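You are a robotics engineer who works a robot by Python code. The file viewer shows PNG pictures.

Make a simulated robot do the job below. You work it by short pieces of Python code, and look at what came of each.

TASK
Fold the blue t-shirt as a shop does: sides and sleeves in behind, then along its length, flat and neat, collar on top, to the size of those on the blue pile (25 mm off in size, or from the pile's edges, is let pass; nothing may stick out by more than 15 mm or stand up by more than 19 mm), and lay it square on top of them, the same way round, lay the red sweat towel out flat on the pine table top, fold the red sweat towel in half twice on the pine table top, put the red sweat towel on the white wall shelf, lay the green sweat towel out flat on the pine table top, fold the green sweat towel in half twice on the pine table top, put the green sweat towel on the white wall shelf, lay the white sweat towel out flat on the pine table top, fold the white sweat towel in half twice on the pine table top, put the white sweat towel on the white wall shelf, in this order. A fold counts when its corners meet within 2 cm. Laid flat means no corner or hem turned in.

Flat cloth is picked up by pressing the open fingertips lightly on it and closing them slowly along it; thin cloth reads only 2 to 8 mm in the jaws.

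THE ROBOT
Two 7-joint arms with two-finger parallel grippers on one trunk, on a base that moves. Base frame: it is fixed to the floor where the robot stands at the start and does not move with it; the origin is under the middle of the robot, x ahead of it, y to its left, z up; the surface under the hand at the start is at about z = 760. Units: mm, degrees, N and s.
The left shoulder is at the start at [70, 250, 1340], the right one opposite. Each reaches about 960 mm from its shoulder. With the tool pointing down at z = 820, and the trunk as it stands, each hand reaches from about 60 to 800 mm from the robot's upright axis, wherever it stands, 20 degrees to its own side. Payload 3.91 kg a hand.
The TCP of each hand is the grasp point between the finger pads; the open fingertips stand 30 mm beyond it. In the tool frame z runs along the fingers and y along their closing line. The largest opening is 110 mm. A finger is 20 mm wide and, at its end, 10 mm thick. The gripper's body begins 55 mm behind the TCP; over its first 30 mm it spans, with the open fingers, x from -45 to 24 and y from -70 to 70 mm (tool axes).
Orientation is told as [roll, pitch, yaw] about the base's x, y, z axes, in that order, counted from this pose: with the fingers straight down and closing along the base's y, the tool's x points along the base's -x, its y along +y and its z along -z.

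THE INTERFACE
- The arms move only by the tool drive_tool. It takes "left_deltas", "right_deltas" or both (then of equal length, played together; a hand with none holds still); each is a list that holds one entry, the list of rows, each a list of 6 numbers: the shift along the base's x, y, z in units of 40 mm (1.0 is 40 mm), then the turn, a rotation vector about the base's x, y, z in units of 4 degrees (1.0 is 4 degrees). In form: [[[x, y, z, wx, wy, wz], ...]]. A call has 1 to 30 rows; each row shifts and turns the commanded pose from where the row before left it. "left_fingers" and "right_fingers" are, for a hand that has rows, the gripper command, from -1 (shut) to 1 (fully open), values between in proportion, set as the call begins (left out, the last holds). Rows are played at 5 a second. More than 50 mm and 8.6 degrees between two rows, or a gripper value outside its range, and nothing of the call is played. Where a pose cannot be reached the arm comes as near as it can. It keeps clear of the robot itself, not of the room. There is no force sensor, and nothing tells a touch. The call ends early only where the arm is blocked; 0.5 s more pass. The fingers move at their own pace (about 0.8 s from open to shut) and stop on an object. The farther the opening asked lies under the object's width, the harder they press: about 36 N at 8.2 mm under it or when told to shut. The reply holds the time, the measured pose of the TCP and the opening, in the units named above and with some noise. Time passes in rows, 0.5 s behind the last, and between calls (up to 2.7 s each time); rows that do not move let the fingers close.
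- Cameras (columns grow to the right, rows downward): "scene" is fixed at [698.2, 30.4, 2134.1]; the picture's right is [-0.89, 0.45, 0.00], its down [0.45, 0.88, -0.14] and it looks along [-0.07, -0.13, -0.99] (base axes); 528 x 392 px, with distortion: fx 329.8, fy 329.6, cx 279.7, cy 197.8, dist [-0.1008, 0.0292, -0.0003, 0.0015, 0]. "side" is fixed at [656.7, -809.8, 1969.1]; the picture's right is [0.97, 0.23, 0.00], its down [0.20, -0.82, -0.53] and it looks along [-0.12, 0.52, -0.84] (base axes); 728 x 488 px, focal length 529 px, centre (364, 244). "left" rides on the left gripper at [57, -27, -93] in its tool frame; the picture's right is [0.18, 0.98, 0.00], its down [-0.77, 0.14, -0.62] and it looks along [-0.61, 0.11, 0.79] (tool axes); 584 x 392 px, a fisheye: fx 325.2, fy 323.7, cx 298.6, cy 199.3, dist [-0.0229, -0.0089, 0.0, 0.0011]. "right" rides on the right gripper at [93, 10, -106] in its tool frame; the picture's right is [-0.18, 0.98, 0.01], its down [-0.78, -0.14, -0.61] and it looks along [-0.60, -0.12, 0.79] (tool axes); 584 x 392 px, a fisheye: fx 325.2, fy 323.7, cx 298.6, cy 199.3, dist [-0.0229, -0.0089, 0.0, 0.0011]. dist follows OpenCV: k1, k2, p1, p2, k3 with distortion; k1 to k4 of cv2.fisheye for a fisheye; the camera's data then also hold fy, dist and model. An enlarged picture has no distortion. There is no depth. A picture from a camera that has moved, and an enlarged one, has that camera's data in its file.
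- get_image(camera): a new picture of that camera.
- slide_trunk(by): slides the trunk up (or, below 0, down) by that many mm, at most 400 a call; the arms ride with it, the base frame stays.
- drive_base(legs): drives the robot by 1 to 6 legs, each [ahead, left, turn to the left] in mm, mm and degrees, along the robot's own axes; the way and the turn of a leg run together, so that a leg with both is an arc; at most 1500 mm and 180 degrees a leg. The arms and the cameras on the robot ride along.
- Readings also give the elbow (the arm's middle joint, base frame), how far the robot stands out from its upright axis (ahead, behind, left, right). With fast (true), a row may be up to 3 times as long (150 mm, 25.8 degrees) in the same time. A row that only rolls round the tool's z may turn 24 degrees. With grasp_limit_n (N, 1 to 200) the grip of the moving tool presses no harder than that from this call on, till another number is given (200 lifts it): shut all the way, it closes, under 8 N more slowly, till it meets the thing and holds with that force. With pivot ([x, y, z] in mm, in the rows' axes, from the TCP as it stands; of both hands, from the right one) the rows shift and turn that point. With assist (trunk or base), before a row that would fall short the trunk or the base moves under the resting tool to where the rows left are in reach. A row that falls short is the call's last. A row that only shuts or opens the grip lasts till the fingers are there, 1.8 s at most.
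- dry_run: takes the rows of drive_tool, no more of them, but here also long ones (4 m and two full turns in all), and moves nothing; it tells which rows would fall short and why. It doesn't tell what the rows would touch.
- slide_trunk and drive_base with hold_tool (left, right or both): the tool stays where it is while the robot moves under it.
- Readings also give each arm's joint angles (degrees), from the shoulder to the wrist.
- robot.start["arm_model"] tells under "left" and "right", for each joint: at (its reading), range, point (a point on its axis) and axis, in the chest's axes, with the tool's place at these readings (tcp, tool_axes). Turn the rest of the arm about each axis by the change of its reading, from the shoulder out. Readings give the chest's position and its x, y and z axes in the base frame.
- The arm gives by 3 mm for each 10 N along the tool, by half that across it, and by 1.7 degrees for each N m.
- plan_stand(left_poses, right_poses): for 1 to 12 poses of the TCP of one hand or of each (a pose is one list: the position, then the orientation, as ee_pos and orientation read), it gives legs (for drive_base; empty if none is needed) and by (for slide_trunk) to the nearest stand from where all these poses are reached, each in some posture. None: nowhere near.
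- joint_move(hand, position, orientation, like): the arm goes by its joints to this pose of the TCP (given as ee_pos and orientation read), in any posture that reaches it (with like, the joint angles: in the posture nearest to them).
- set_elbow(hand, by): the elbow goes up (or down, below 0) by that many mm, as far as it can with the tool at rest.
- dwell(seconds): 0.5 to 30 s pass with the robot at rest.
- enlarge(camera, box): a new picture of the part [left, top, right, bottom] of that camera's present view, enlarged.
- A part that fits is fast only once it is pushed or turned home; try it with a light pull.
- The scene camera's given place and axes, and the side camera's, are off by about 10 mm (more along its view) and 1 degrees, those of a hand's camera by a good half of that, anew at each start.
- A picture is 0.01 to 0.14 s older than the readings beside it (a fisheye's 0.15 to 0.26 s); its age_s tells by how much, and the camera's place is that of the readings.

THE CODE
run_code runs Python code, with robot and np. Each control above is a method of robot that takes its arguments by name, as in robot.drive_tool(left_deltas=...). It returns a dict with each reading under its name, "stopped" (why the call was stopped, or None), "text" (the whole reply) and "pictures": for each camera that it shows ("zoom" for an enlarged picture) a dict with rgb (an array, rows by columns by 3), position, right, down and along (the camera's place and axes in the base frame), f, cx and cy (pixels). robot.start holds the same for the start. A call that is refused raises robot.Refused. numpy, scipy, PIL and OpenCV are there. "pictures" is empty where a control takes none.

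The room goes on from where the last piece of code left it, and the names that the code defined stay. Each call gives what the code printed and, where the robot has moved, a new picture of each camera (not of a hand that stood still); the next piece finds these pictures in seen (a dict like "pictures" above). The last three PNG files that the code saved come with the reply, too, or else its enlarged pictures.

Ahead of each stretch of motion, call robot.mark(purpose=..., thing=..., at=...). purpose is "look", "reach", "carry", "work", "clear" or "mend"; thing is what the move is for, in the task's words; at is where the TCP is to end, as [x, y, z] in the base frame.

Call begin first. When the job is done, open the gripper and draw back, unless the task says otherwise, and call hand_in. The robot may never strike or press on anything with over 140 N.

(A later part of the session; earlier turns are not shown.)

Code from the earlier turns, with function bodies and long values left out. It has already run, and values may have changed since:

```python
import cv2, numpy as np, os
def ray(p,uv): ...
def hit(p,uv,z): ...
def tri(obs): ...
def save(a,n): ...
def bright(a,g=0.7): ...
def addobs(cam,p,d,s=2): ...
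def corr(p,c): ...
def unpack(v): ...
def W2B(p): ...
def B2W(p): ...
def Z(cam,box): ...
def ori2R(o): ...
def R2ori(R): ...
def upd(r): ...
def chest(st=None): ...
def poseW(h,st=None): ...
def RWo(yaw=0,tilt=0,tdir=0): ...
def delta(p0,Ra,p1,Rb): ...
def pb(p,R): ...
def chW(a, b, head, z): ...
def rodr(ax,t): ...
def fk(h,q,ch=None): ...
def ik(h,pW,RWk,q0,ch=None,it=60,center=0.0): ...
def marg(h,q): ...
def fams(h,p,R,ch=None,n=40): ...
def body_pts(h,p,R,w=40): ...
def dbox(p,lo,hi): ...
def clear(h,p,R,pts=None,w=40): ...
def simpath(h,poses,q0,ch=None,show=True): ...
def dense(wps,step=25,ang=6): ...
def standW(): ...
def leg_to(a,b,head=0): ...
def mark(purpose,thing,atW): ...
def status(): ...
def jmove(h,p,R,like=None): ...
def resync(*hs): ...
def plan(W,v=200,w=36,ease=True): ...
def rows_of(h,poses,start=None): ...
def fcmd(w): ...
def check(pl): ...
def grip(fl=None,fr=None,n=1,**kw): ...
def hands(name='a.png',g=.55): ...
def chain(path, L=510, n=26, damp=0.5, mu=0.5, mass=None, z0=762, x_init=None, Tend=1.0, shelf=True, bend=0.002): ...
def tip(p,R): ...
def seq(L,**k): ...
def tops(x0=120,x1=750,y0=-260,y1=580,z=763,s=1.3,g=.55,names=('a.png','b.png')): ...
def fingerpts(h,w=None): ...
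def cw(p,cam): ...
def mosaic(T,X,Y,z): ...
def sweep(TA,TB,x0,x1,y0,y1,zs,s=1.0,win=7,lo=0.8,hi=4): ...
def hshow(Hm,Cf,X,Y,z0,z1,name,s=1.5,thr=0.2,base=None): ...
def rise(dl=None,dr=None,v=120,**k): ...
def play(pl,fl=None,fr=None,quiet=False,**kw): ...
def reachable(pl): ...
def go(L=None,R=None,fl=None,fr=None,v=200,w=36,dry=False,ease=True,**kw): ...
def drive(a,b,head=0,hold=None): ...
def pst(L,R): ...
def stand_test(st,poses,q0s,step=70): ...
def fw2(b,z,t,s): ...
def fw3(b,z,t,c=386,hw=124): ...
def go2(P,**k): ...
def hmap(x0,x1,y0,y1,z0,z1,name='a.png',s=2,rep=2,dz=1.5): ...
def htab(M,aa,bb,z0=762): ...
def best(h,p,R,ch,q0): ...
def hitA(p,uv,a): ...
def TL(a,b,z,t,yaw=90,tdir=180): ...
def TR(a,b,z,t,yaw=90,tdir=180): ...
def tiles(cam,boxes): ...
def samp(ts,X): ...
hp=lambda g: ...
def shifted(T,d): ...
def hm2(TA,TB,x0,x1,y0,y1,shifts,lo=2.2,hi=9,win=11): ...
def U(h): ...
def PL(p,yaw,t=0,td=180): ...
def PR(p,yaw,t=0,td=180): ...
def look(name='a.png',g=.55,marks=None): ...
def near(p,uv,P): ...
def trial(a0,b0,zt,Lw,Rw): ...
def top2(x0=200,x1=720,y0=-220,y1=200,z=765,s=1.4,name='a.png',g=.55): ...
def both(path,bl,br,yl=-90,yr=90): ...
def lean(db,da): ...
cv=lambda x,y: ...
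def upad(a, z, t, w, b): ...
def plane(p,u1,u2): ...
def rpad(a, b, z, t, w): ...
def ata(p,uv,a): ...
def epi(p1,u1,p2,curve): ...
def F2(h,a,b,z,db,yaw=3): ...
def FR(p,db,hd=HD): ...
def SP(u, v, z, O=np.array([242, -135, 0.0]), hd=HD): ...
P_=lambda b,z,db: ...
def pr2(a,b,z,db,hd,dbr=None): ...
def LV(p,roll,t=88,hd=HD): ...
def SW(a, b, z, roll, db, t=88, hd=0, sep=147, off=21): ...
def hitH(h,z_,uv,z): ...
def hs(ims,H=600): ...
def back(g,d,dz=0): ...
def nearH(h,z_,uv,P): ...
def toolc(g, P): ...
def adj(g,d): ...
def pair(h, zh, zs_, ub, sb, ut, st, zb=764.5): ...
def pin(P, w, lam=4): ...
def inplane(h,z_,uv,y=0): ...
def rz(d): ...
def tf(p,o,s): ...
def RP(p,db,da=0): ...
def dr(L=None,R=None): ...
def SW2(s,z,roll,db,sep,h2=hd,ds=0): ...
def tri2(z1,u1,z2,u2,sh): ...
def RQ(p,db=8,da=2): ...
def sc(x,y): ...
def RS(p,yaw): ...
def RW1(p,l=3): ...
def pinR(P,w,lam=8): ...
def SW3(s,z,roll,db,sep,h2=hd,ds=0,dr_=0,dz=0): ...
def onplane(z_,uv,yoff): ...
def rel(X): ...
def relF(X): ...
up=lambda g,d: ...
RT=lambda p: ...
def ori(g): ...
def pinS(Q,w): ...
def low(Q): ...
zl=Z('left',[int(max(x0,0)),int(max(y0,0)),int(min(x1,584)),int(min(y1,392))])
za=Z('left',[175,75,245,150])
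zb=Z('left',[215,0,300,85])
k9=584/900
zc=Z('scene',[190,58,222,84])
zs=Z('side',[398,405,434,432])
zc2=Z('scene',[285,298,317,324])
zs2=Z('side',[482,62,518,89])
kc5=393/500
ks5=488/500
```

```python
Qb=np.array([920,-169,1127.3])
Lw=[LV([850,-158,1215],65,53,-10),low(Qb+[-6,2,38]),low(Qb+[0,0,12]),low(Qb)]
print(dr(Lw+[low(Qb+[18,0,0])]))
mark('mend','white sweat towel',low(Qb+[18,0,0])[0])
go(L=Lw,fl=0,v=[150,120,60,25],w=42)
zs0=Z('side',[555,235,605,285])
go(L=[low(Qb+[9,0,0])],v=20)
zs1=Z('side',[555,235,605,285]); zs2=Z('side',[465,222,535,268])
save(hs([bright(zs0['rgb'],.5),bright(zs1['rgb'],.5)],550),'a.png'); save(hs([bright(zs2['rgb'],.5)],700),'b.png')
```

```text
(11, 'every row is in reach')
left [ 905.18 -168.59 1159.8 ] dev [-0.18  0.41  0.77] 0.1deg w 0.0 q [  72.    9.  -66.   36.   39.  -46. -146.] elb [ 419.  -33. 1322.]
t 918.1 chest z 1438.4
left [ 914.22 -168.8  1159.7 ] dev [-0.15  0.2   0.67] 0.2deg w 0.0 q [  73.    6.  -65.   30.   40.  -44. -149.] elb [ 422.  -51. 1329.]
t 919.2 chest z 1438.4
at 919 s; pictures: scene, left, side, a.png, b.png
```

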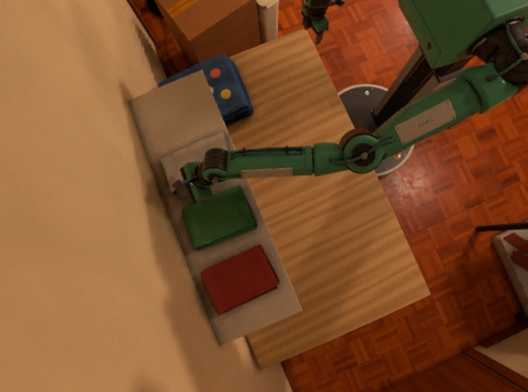

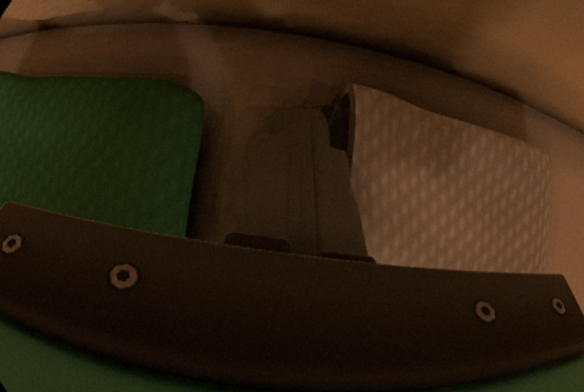

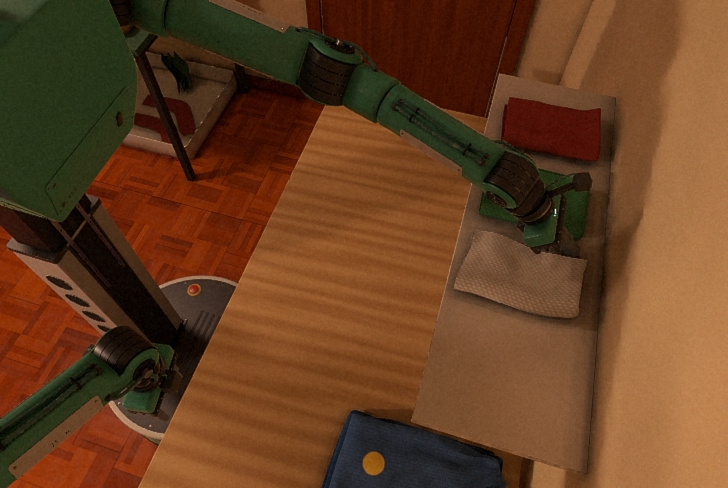

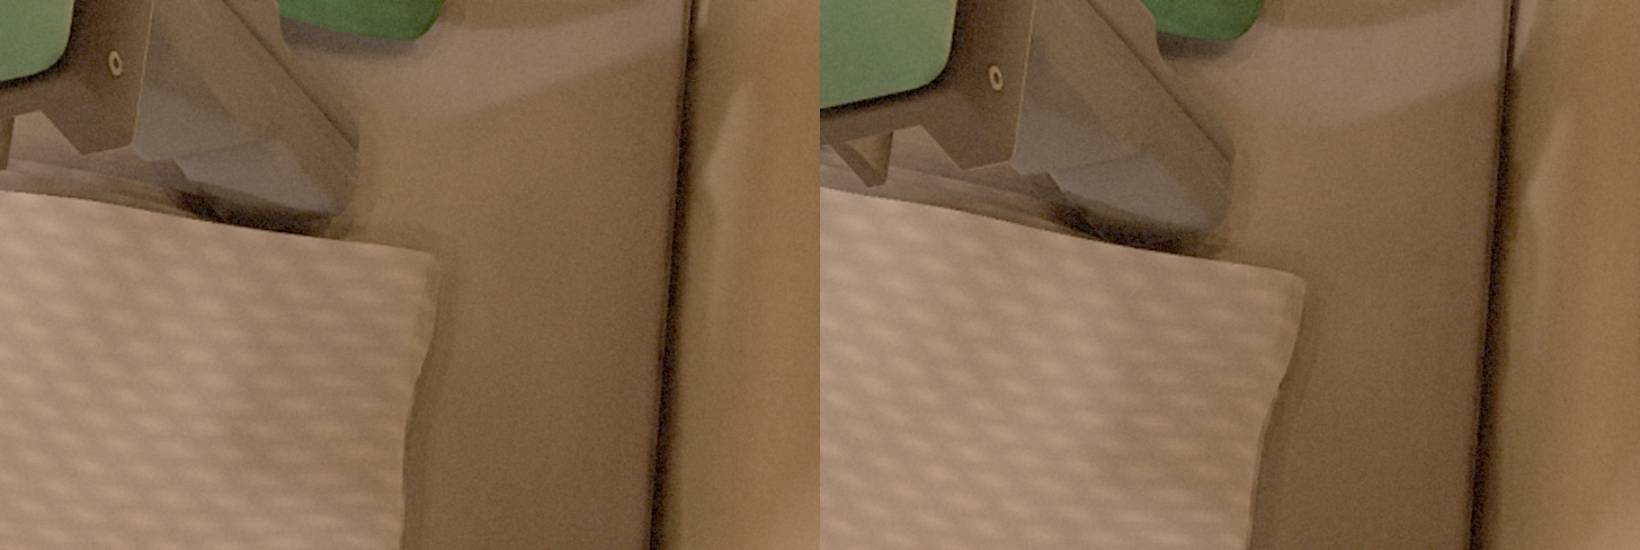

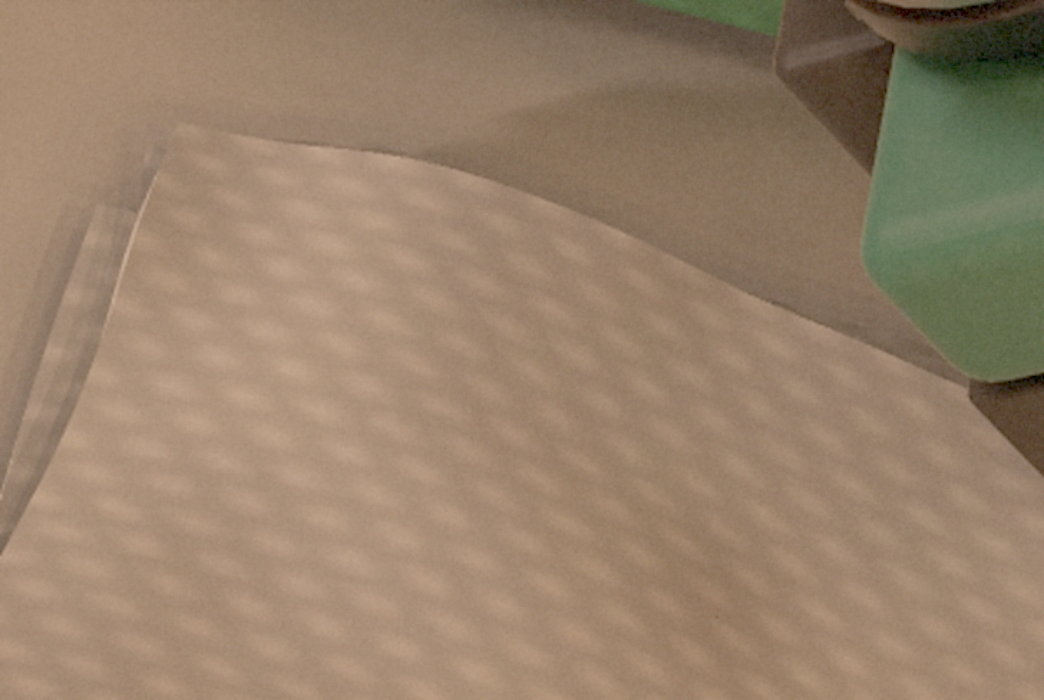

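```python
Qe=Qb+[9,0,0]
def low2(Q,h_=0): 
    R_=LV([0,0,0],90,40,h_)[1]; return LV(np.array(Q,float)+10*R_[:,0],90,40,h_)
Qp=np.array([848,-252,1135.5])
print(dr([low(Qe+[0,2,8]),low(Qe+[-6,6,35]),low2(Qp+[10,10,40]),low2(Qp+[0,0,14]),low2(Qp),low2(Qp+[-55,0,0])]))
mark('mend','white sweat towel',low2(Qp)[0])
go(L=[low(Qe+[0,2,8]),low(Qe+[-4,6,30])],v=[25,70])
go(L=[low2(Qp+[14,16,42]),low2(Qp+[0,0,22])],fl=60,v=[110,60])
zl=Z('left',[100,0,500,300])
save(bright(zl['rgb'],.5),'a.png')
top2(680,1000,-360,-100,z=1130,s=2.4,name='b.png')
```

```text
(7, 'every row is in reach')
left [ 910.   -162.66 1189.9 ] dev [-0.36  0.34  0.87] 0.1deg w 0.0 q [  74.    9.  -65.   36.   40.  -48. -148.] elb [ 423.  -29. 1336.]
t 920.7 chest z 1438.4
left [ 835.45 -252.27 1191.1 ] dev [-0.93 -0.27  0.49] 0.2deg w 60.4 q [  71.   10.  -67.   56.   36.  -65. -134.] elb [ 416.  -24. 1317.]
t 923.1 chest z 1438.4
at 923 s; pictures: scene, left, side, a.png, b.png
```

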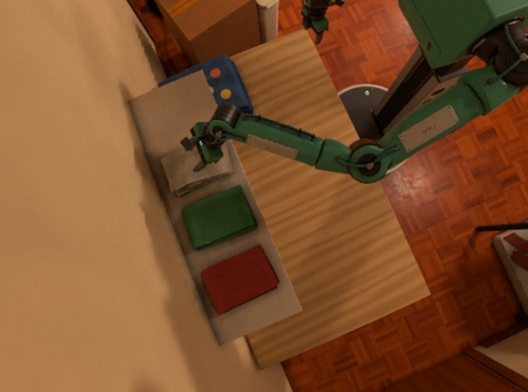

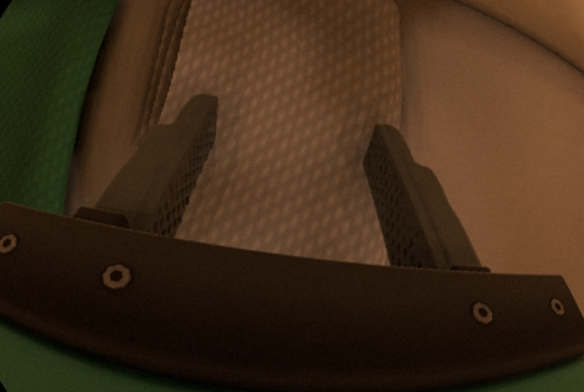

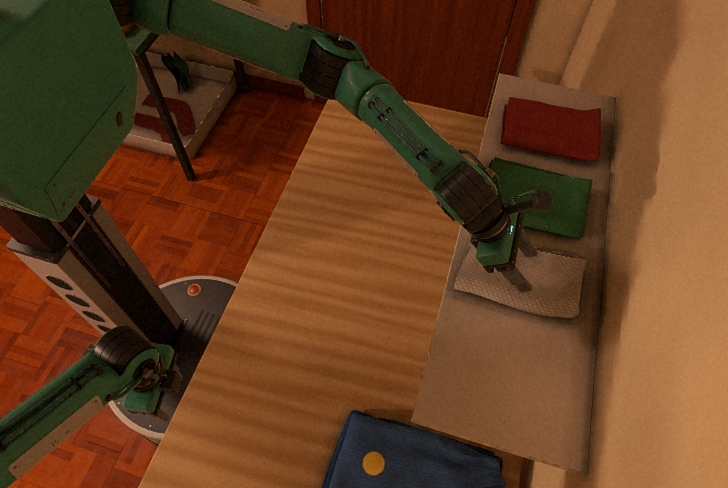

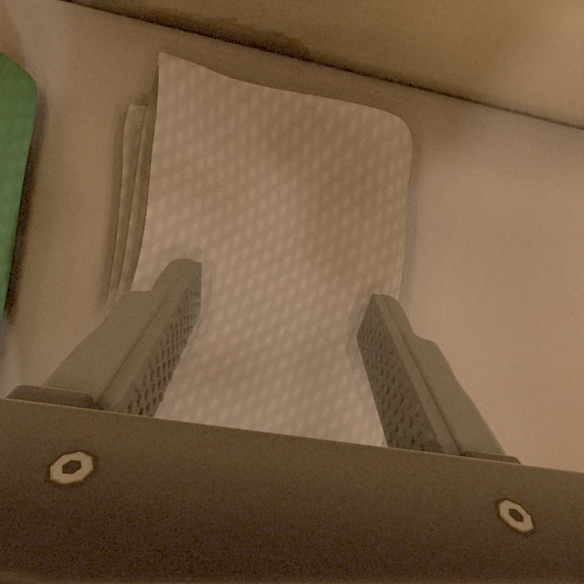

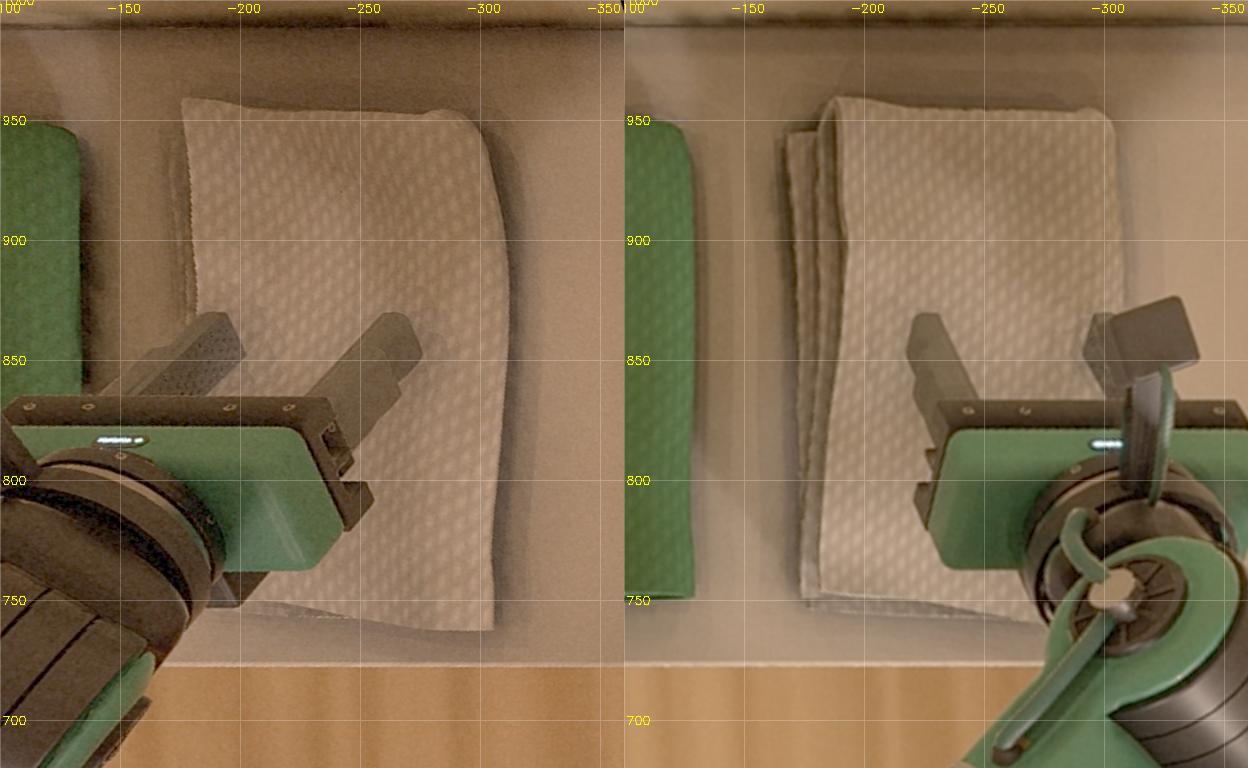

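```python
Qp=np.array([848,-246,1135.3])
mark('mend','white sweat towel',low2(Qp+[-55,0,0])[0])
go(L=[low2(Qp)],v=35)
go(L=[low2(Qp+[-55,-3,0])],v=45)
zl=Z('left',[100,0,500,300])
save(bright(zl['rgb'],.5),'a.png')
top2(640,1000,-360,-100,z=1130,s=2.2,name='b.png')
```

```text
left [ 835.6  -246.95 1170.  ] dev [-0.78 -0.95  1.59] 0.3deg w 60.3 q [  70.   10.  -67.   55.   35.  -63. -134.] elb [ 413.  -22. 1308.]
t 924.3 chest z 1438.4
left [ 781.2  -248.84 1169.4 ] dev [-0.17  0.16  0.99] 0.4deg w 60.3 q [  66.   16.  -68.   71.   32.  -70. -127.] elb [ 397.   19. 1289.]
t 926.3 chest z 1438.4
at 926 s; pictures: scene, left, side, a.png, b.png
```

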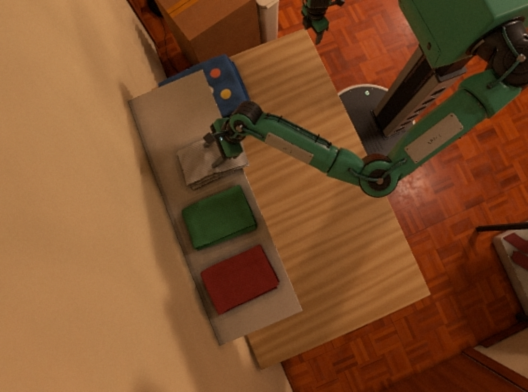

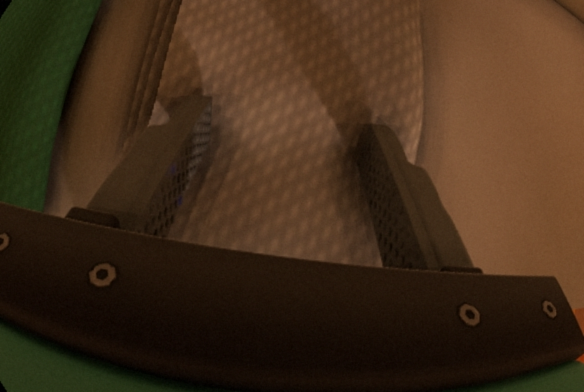

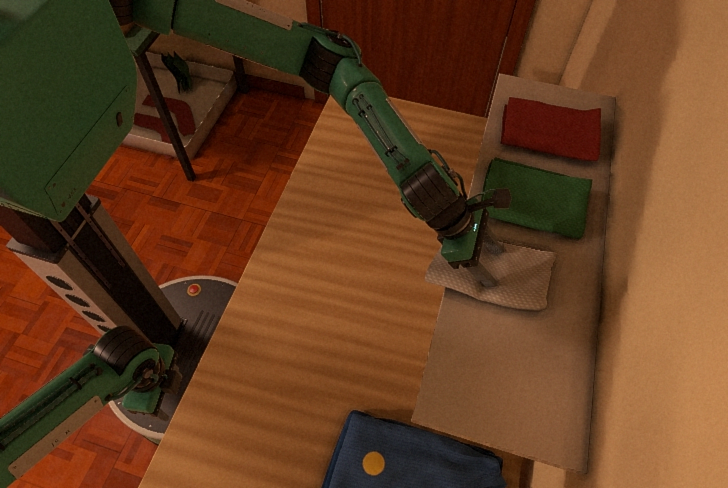

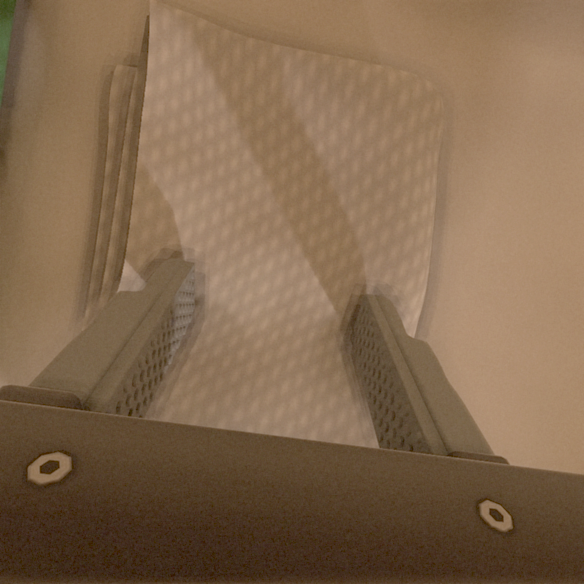

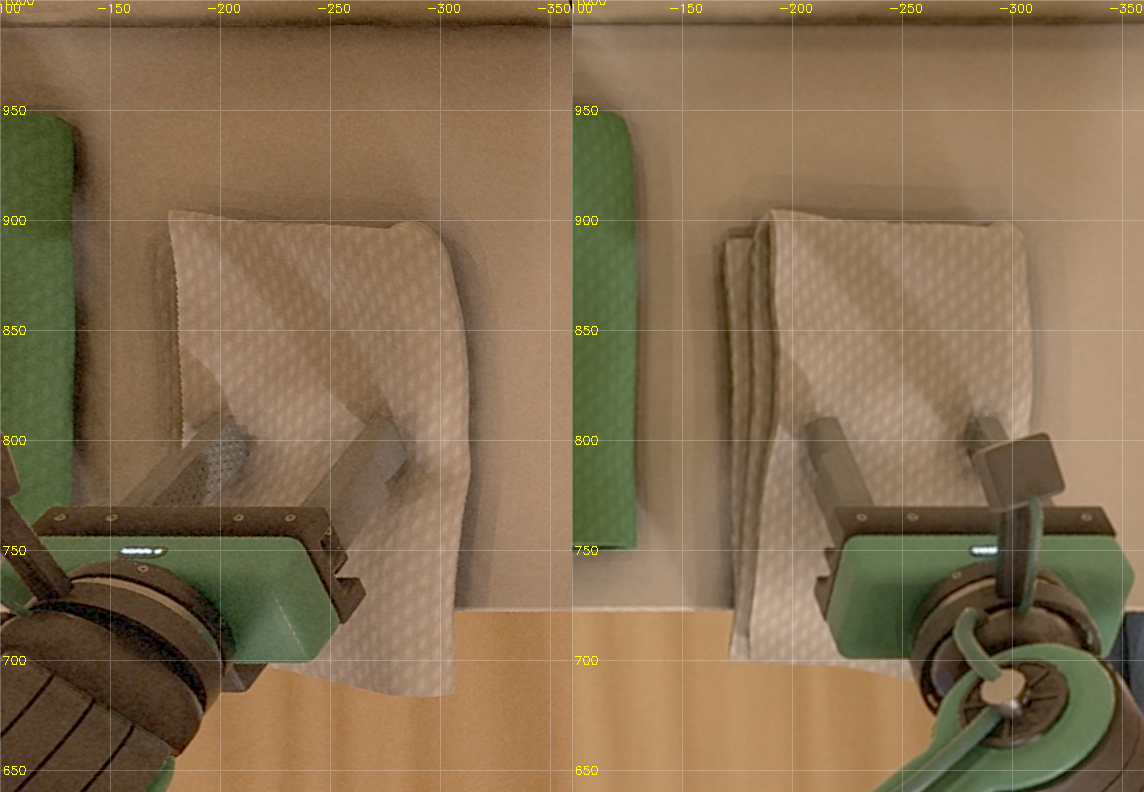

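```python
Qf=Qp+[-62,-3,0]
Lw=[low2(Qf+[-4,0,32]),LV([725,-242,1205],60,56,0),LV([665,-236,1172],20,76,0),LV([655,-233,1130],0,85,0)]
print(dr([low2(Qf)]+Lw+[LV([718,-233,1128],0,85,0)]))
go(L=[low2(Qf)],v=40)
mark('reach','white sweat towel',Lw[-1][0])
go(L=Lw,fl=56,v=[80,150,150,100],w=42)
zl=Z('left',[120,0,400,300])
save(hs([bright(zl['rgb'],.45)],800),'a.png')
top2(640,1000,-360,-100,z=1130,s=2.2,name='b.png')
```

```text
(16, 'every row is in reach')
left [ 772.87 -248.59 1169.6 ] dev [-1.51  0.41  1.19] 0.4deg w 60.3 q [  66.   17.  -68.   73.   32.  -70. -126.] elb [ 395.   24. 1287.]
t 926.8 chest z 1438.4
left [ 624.63 -233.13 1137.  ] dev [-0.49 -0.13  0.69] 0.3deg w 55.3 q [ 22.  20. -48. 103. -44. -54. -19.] elb [ 194.   46. 1090.]
t 930.3 chest z 1438.4
at 930 s; pictures: scene, left, side, a.png, b.png
```

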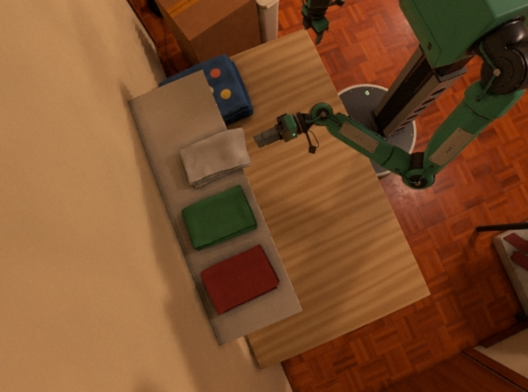

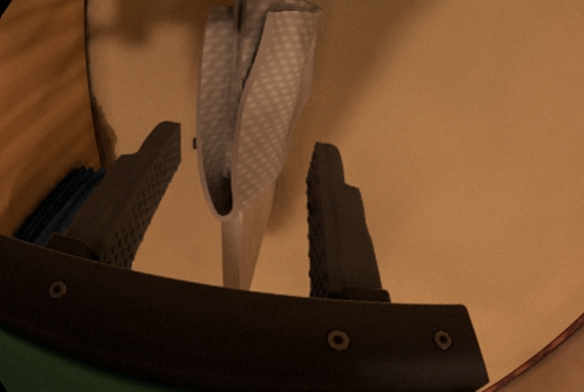

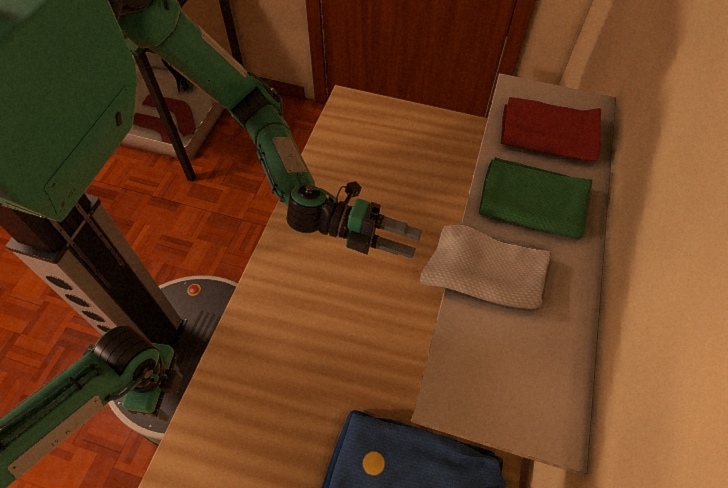

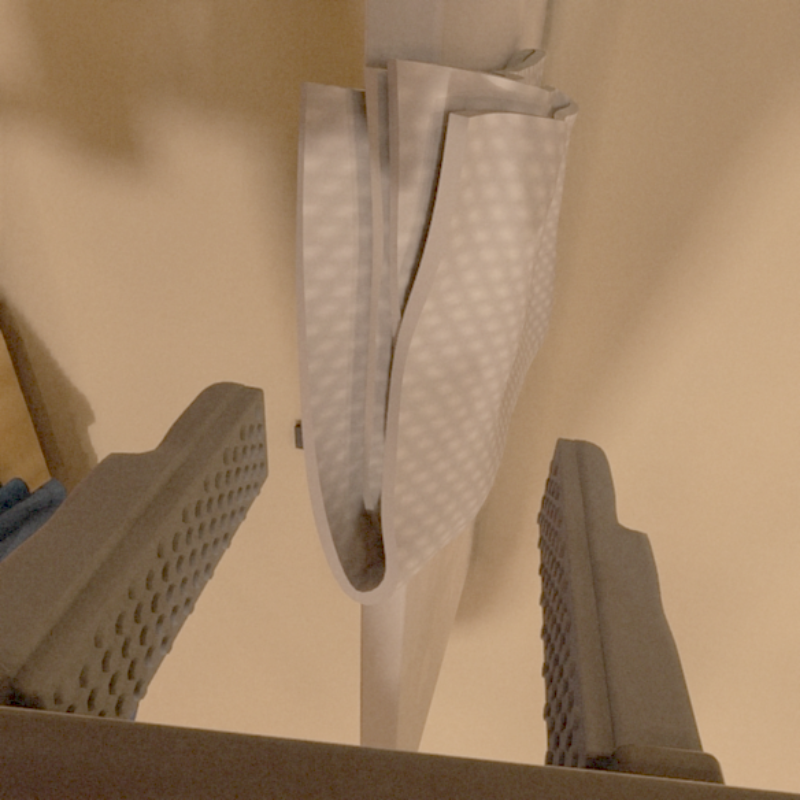

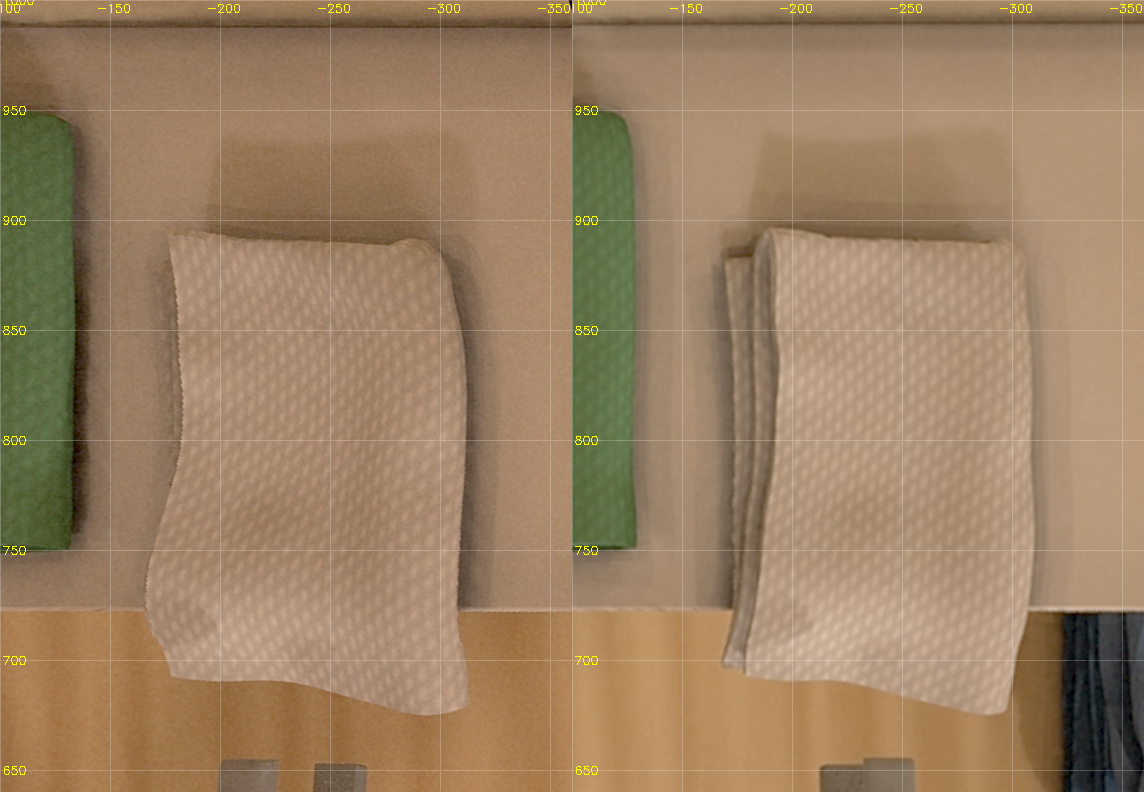

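```python
k8=584/800
for n,u_,a_ in(('C1',(303,84),700),('L1 mid',(298,300),695),('L1 mid',(302,400),690),('C2',(370,68),700),('C3',(392,60),698),('C4',(458,115),696),('L4 mid',(405,350),693),('loop',(360,602),680),('shelf edge top',(405,650),725),('shelf bottom',(361,700),725)):
    print(n,ata(zl,np.array(u_)*k8,a_))
zc=Z('scene',[222,148,262,180]); zs=Z('side',[415,215,465,262])
save(hs([bright(zc['rgb'],.55),bright(zs['rgb'],.55)],600),'a.png')
```

```text
C1 [ 700.   -179.35 1096.28]
L1 mid [ 695.   -220.8  1096.31]
L1 mid [ 690.   -243.33 1098.65]
C2 [ 700.   -174.18 1109.56]
C3 [ 698.   -171.98 1114.25]
C4 [ 696.   -178.1  1128.26]
L4 mid [ 693.   -226.36 1122.32]
loop [ 680.   -297.39 1117.99]
shelf edge top [ 725.   -362.04 1126.23]
shelf bottom [ 725.   -397.9  1109.99]
at 930 s; pictures: a.png
```

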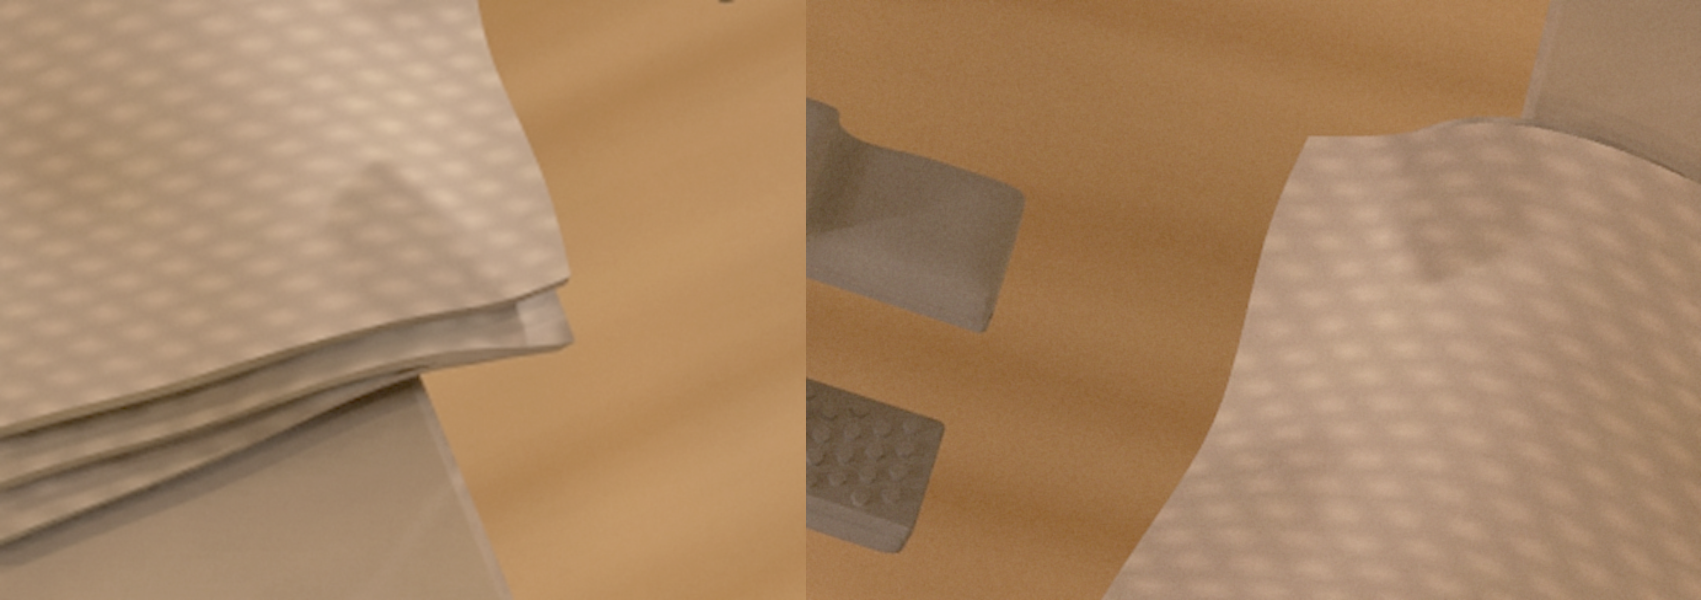

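```python
print(ata(zl,np.array((437,30))*k8,723),ata(zl,np.array((365,30))*k8,723))
gP=np.array([715,-232,1126.])
mark('reach','white sweat towel',LV(gP,0,88,0)[0])
go(L=[LV([664,-232.5,1126],0,88,0)],fl=78,v=20)
go(L=[LV(gP,0,88,0)],v=55)
zl=Z('left',[120,0,400,300]); zs=Z('side',[395,205,475,290])
save(hs([bright(zl['rgb'],.45),bright(zs['rgb'],.55)],700),'a.png')
```

```text
[ 723.   -166.26 1117.77] [ 723.   -169.21 1102.13]
left [ 633.1  -232.47 1131.3 ] dev [-0.92  0.03  0.55] 0.1deg w 78.3 q [ 22.  19. -48. 100. -49. -51. -15.] elb [ 194.   42. 1089.]
t 931.5 chest z 1438.4
left [ 684.97 -231.85 1131.9 ] dev [-0.04  0.15  1.15] 0.1deg w 78.3 q [ 28.  17. -47.  92. -48. -47. -14.] elb [ 229.   27. 1102.]
t 932.9 chest z 1438.2
at 933 s; pictures: scene, left, side, a.png
```

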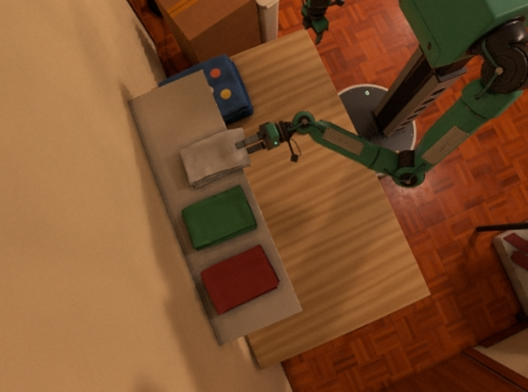

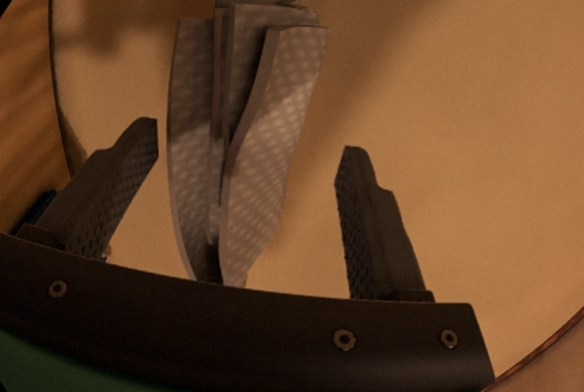

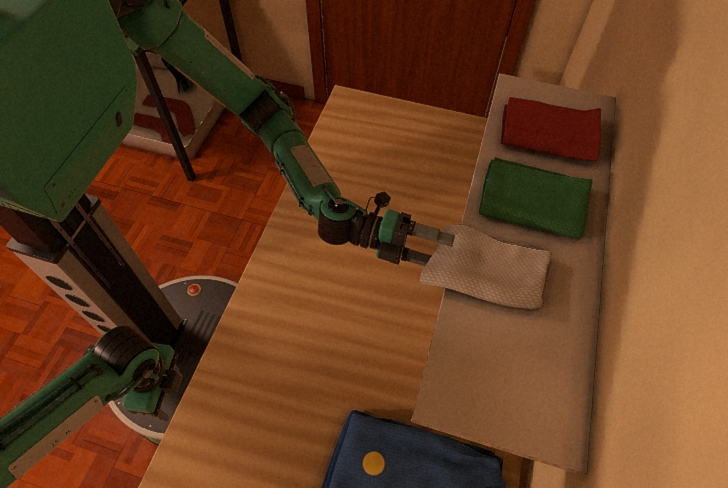

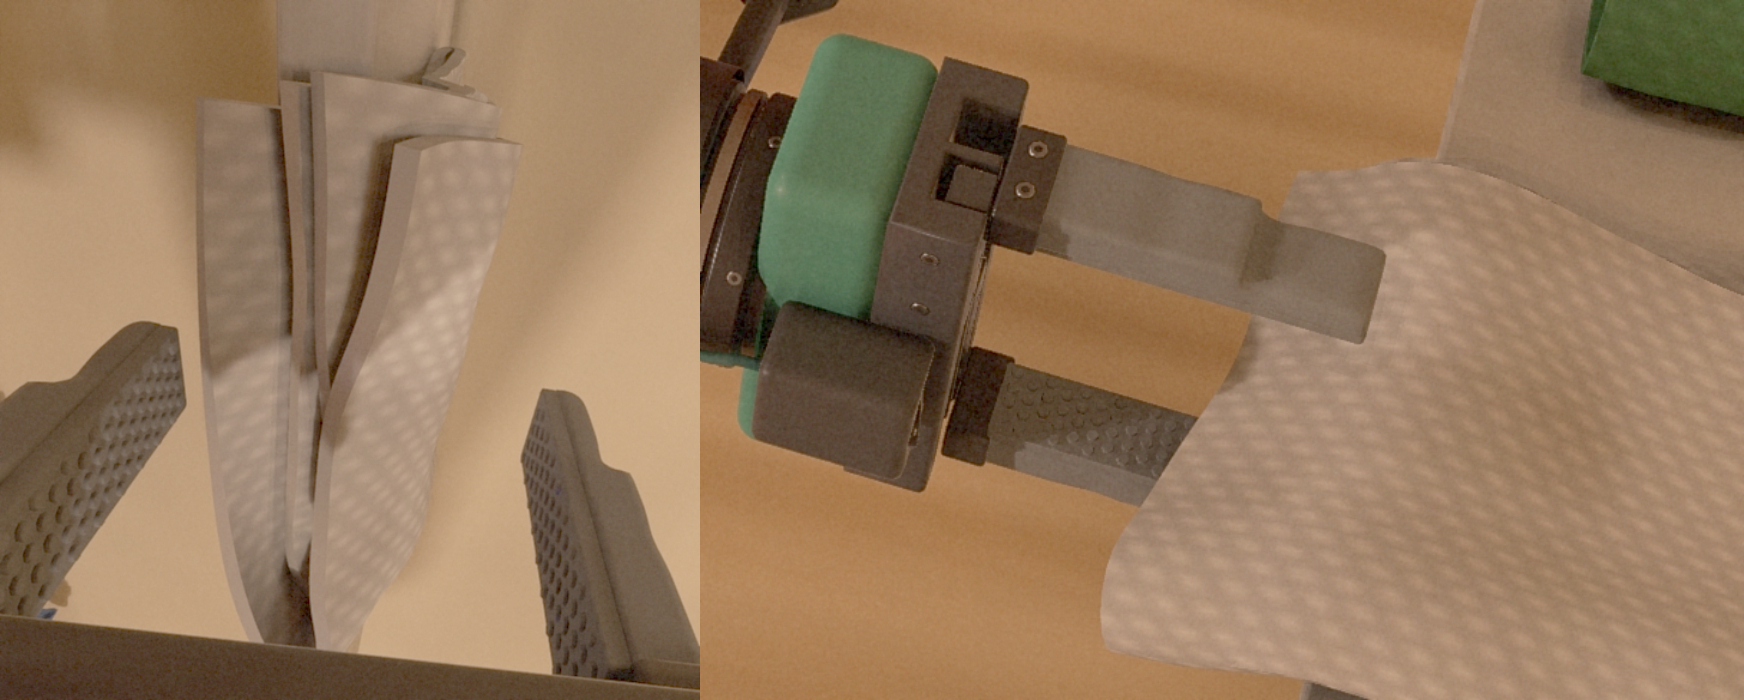

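```python
play({'left':[LV(gP,0,88,0)]*2},fl=36)
zl=Z('left',[120,0,400,300]); zs=Z('side',[395,205,475,290])
save(hs([bright(zl['rgb'],.45),bright(zs['rgb'],.55)],700),'a.png')
```

```text
left [ 684.68 -231.97 1131.8 ] dev [-0.34  0.03  1.05] 0.2deg w 35.4 q [ 27.  17. -47.  92. -48. -47. -14.] elb [ 229.   27. 1101.]
t 934.7 chest z 1438.2
at 935 s; pictures: scene, left, side, a.png
```

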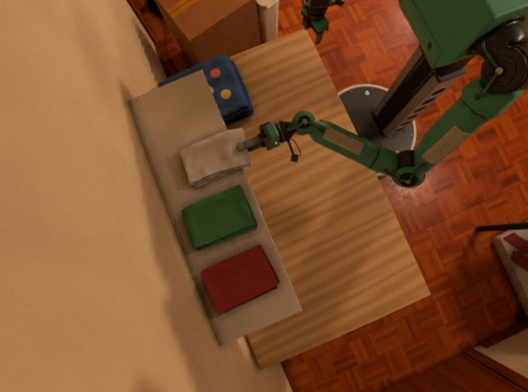

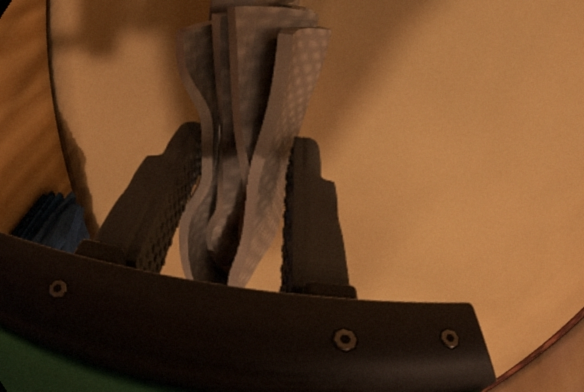

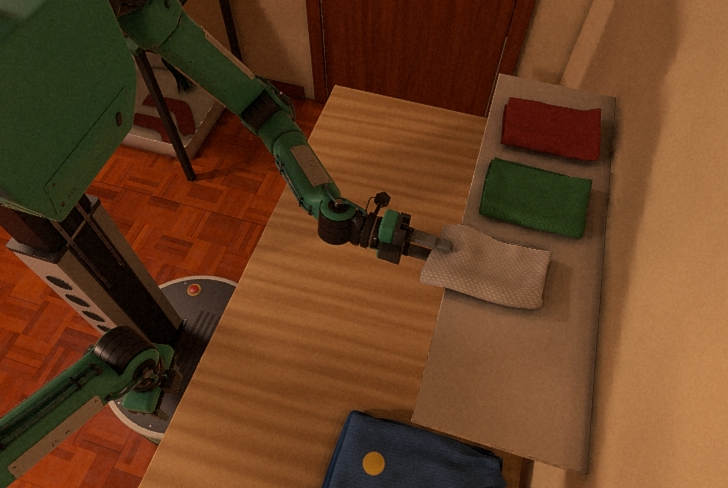

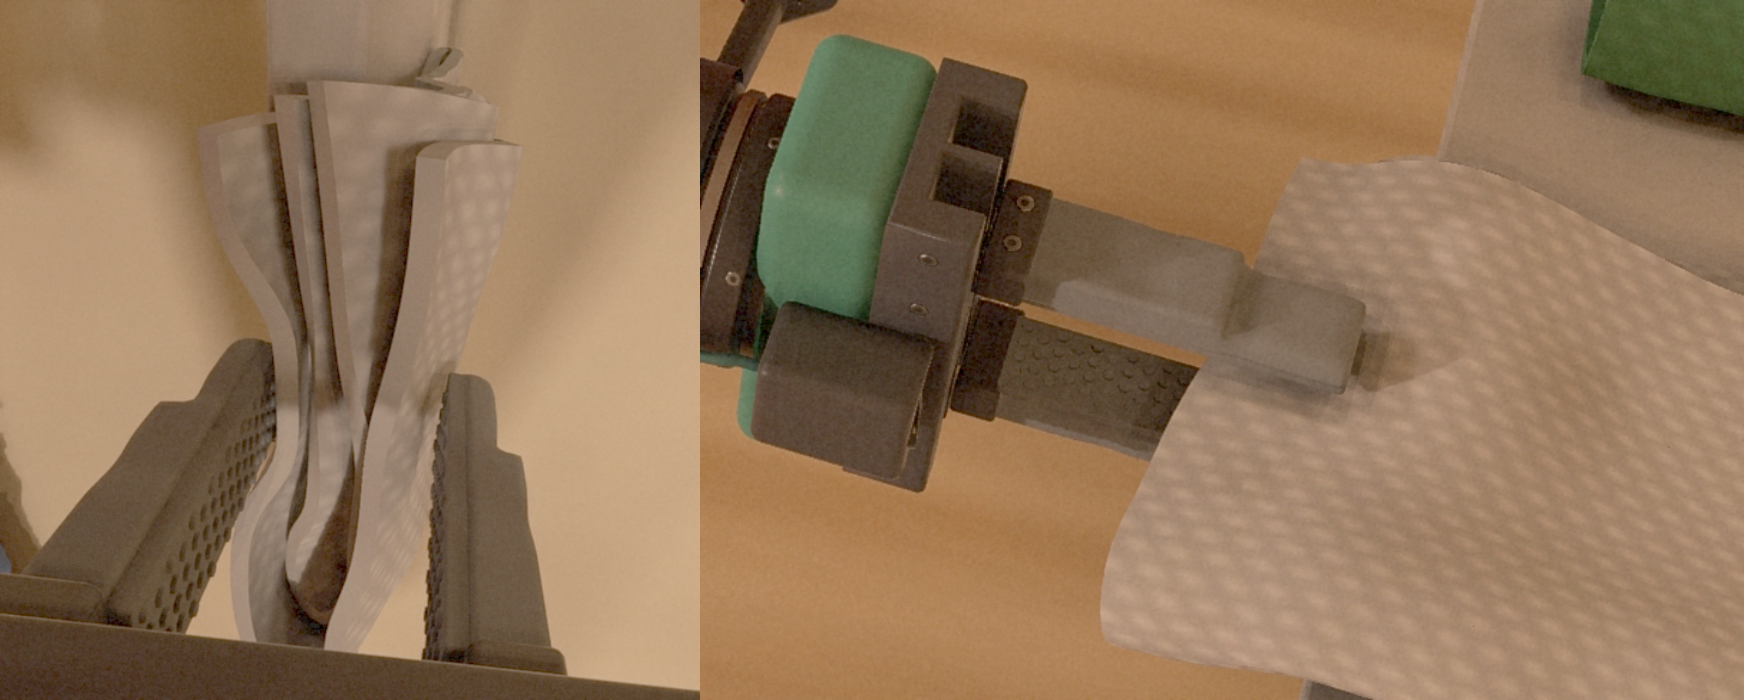

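```python
play({'left':[LV(gP+[-1.5,0,0.5],0,88,0),LV(gP+[-2,0,1],0,88,0)]},fl=0,grasp_limit_n=30); resync('left')
zl=Z('left',[140,0,400,300]); zc=Z('scene',[222,138,272,180])
save(hs([bright(zl['rgb'],.45),bright(zc['rgb'],.55)],700),'a.png')
```

```text
left [ 682.27 -231.83 1132.5 ] dev [-0.75  0.17  0.75] 0.3deg w 15.7 q [ 27.  17. -47.  92. -47. -47. -14.] elb [ 227.   28. 1101.]
t 935.8 chest z 1438.2
at 936 s; pictures: scene, left, side, a.png
```

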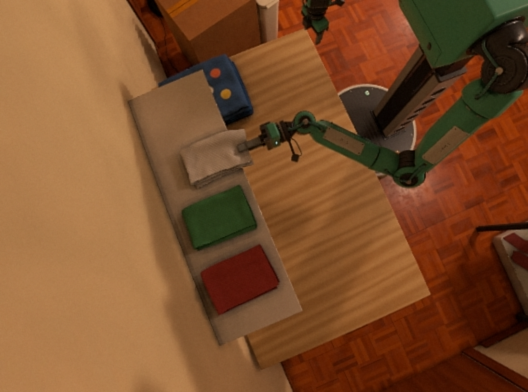

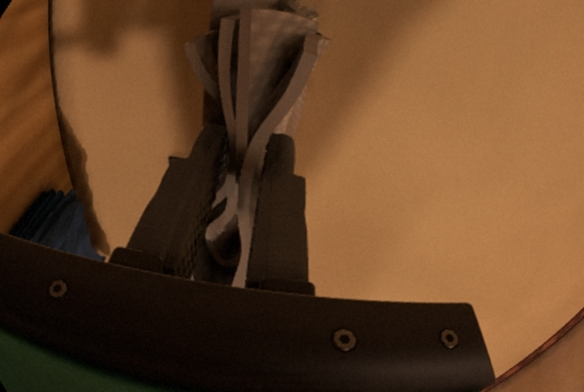

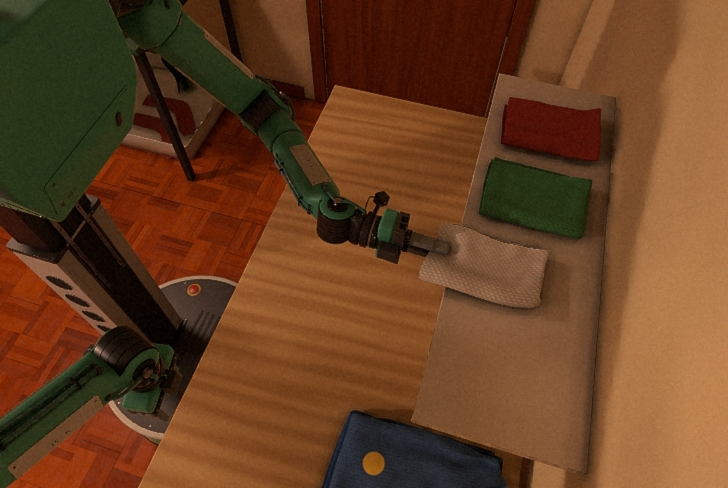

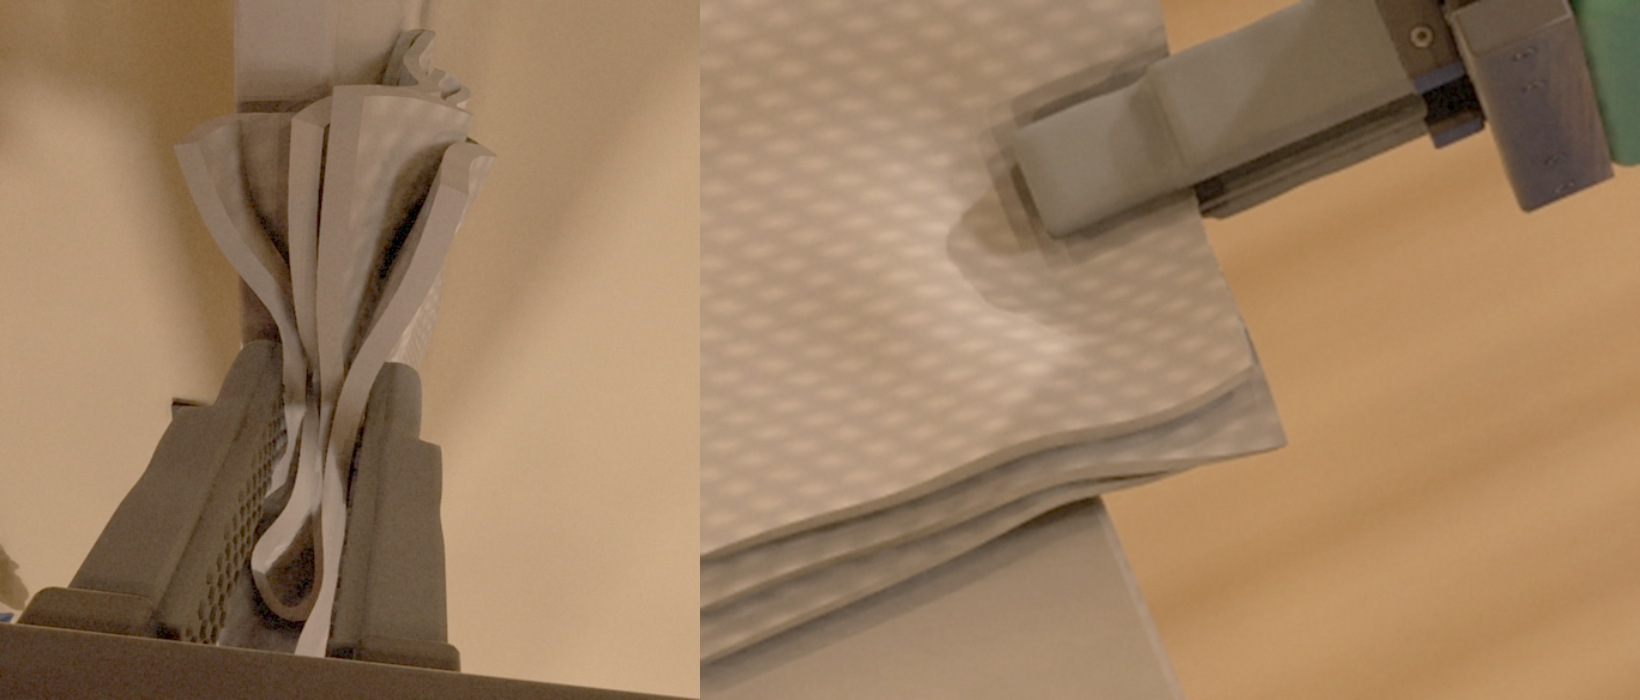

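```python
mark('mend','white sweat towel',LV([905,-236,1335],0,72,-8)[0])
go(L=[LV([718,-232,1160],0,86,0)],v=50)
zl=Z('left',[120,0,400,300]); zc=Z('scene',[222,138,272,180])
save(hs([bright(zl['rgb'],.45),bright(zc['rgb'],.55)],700),'a.png')
```

```text
left [ 688.18 -231.84 1165.6 ] dev [ 0.11  0.16 -0.19] 0.6deg w 12.1 q [ 30.  18. -47.  96. -40. -50. -20.] elb [ 243.   32. 1111.]
t 937.6 chest z 1438.2
at 938 s; pictures: scene, left, side, a.png
```

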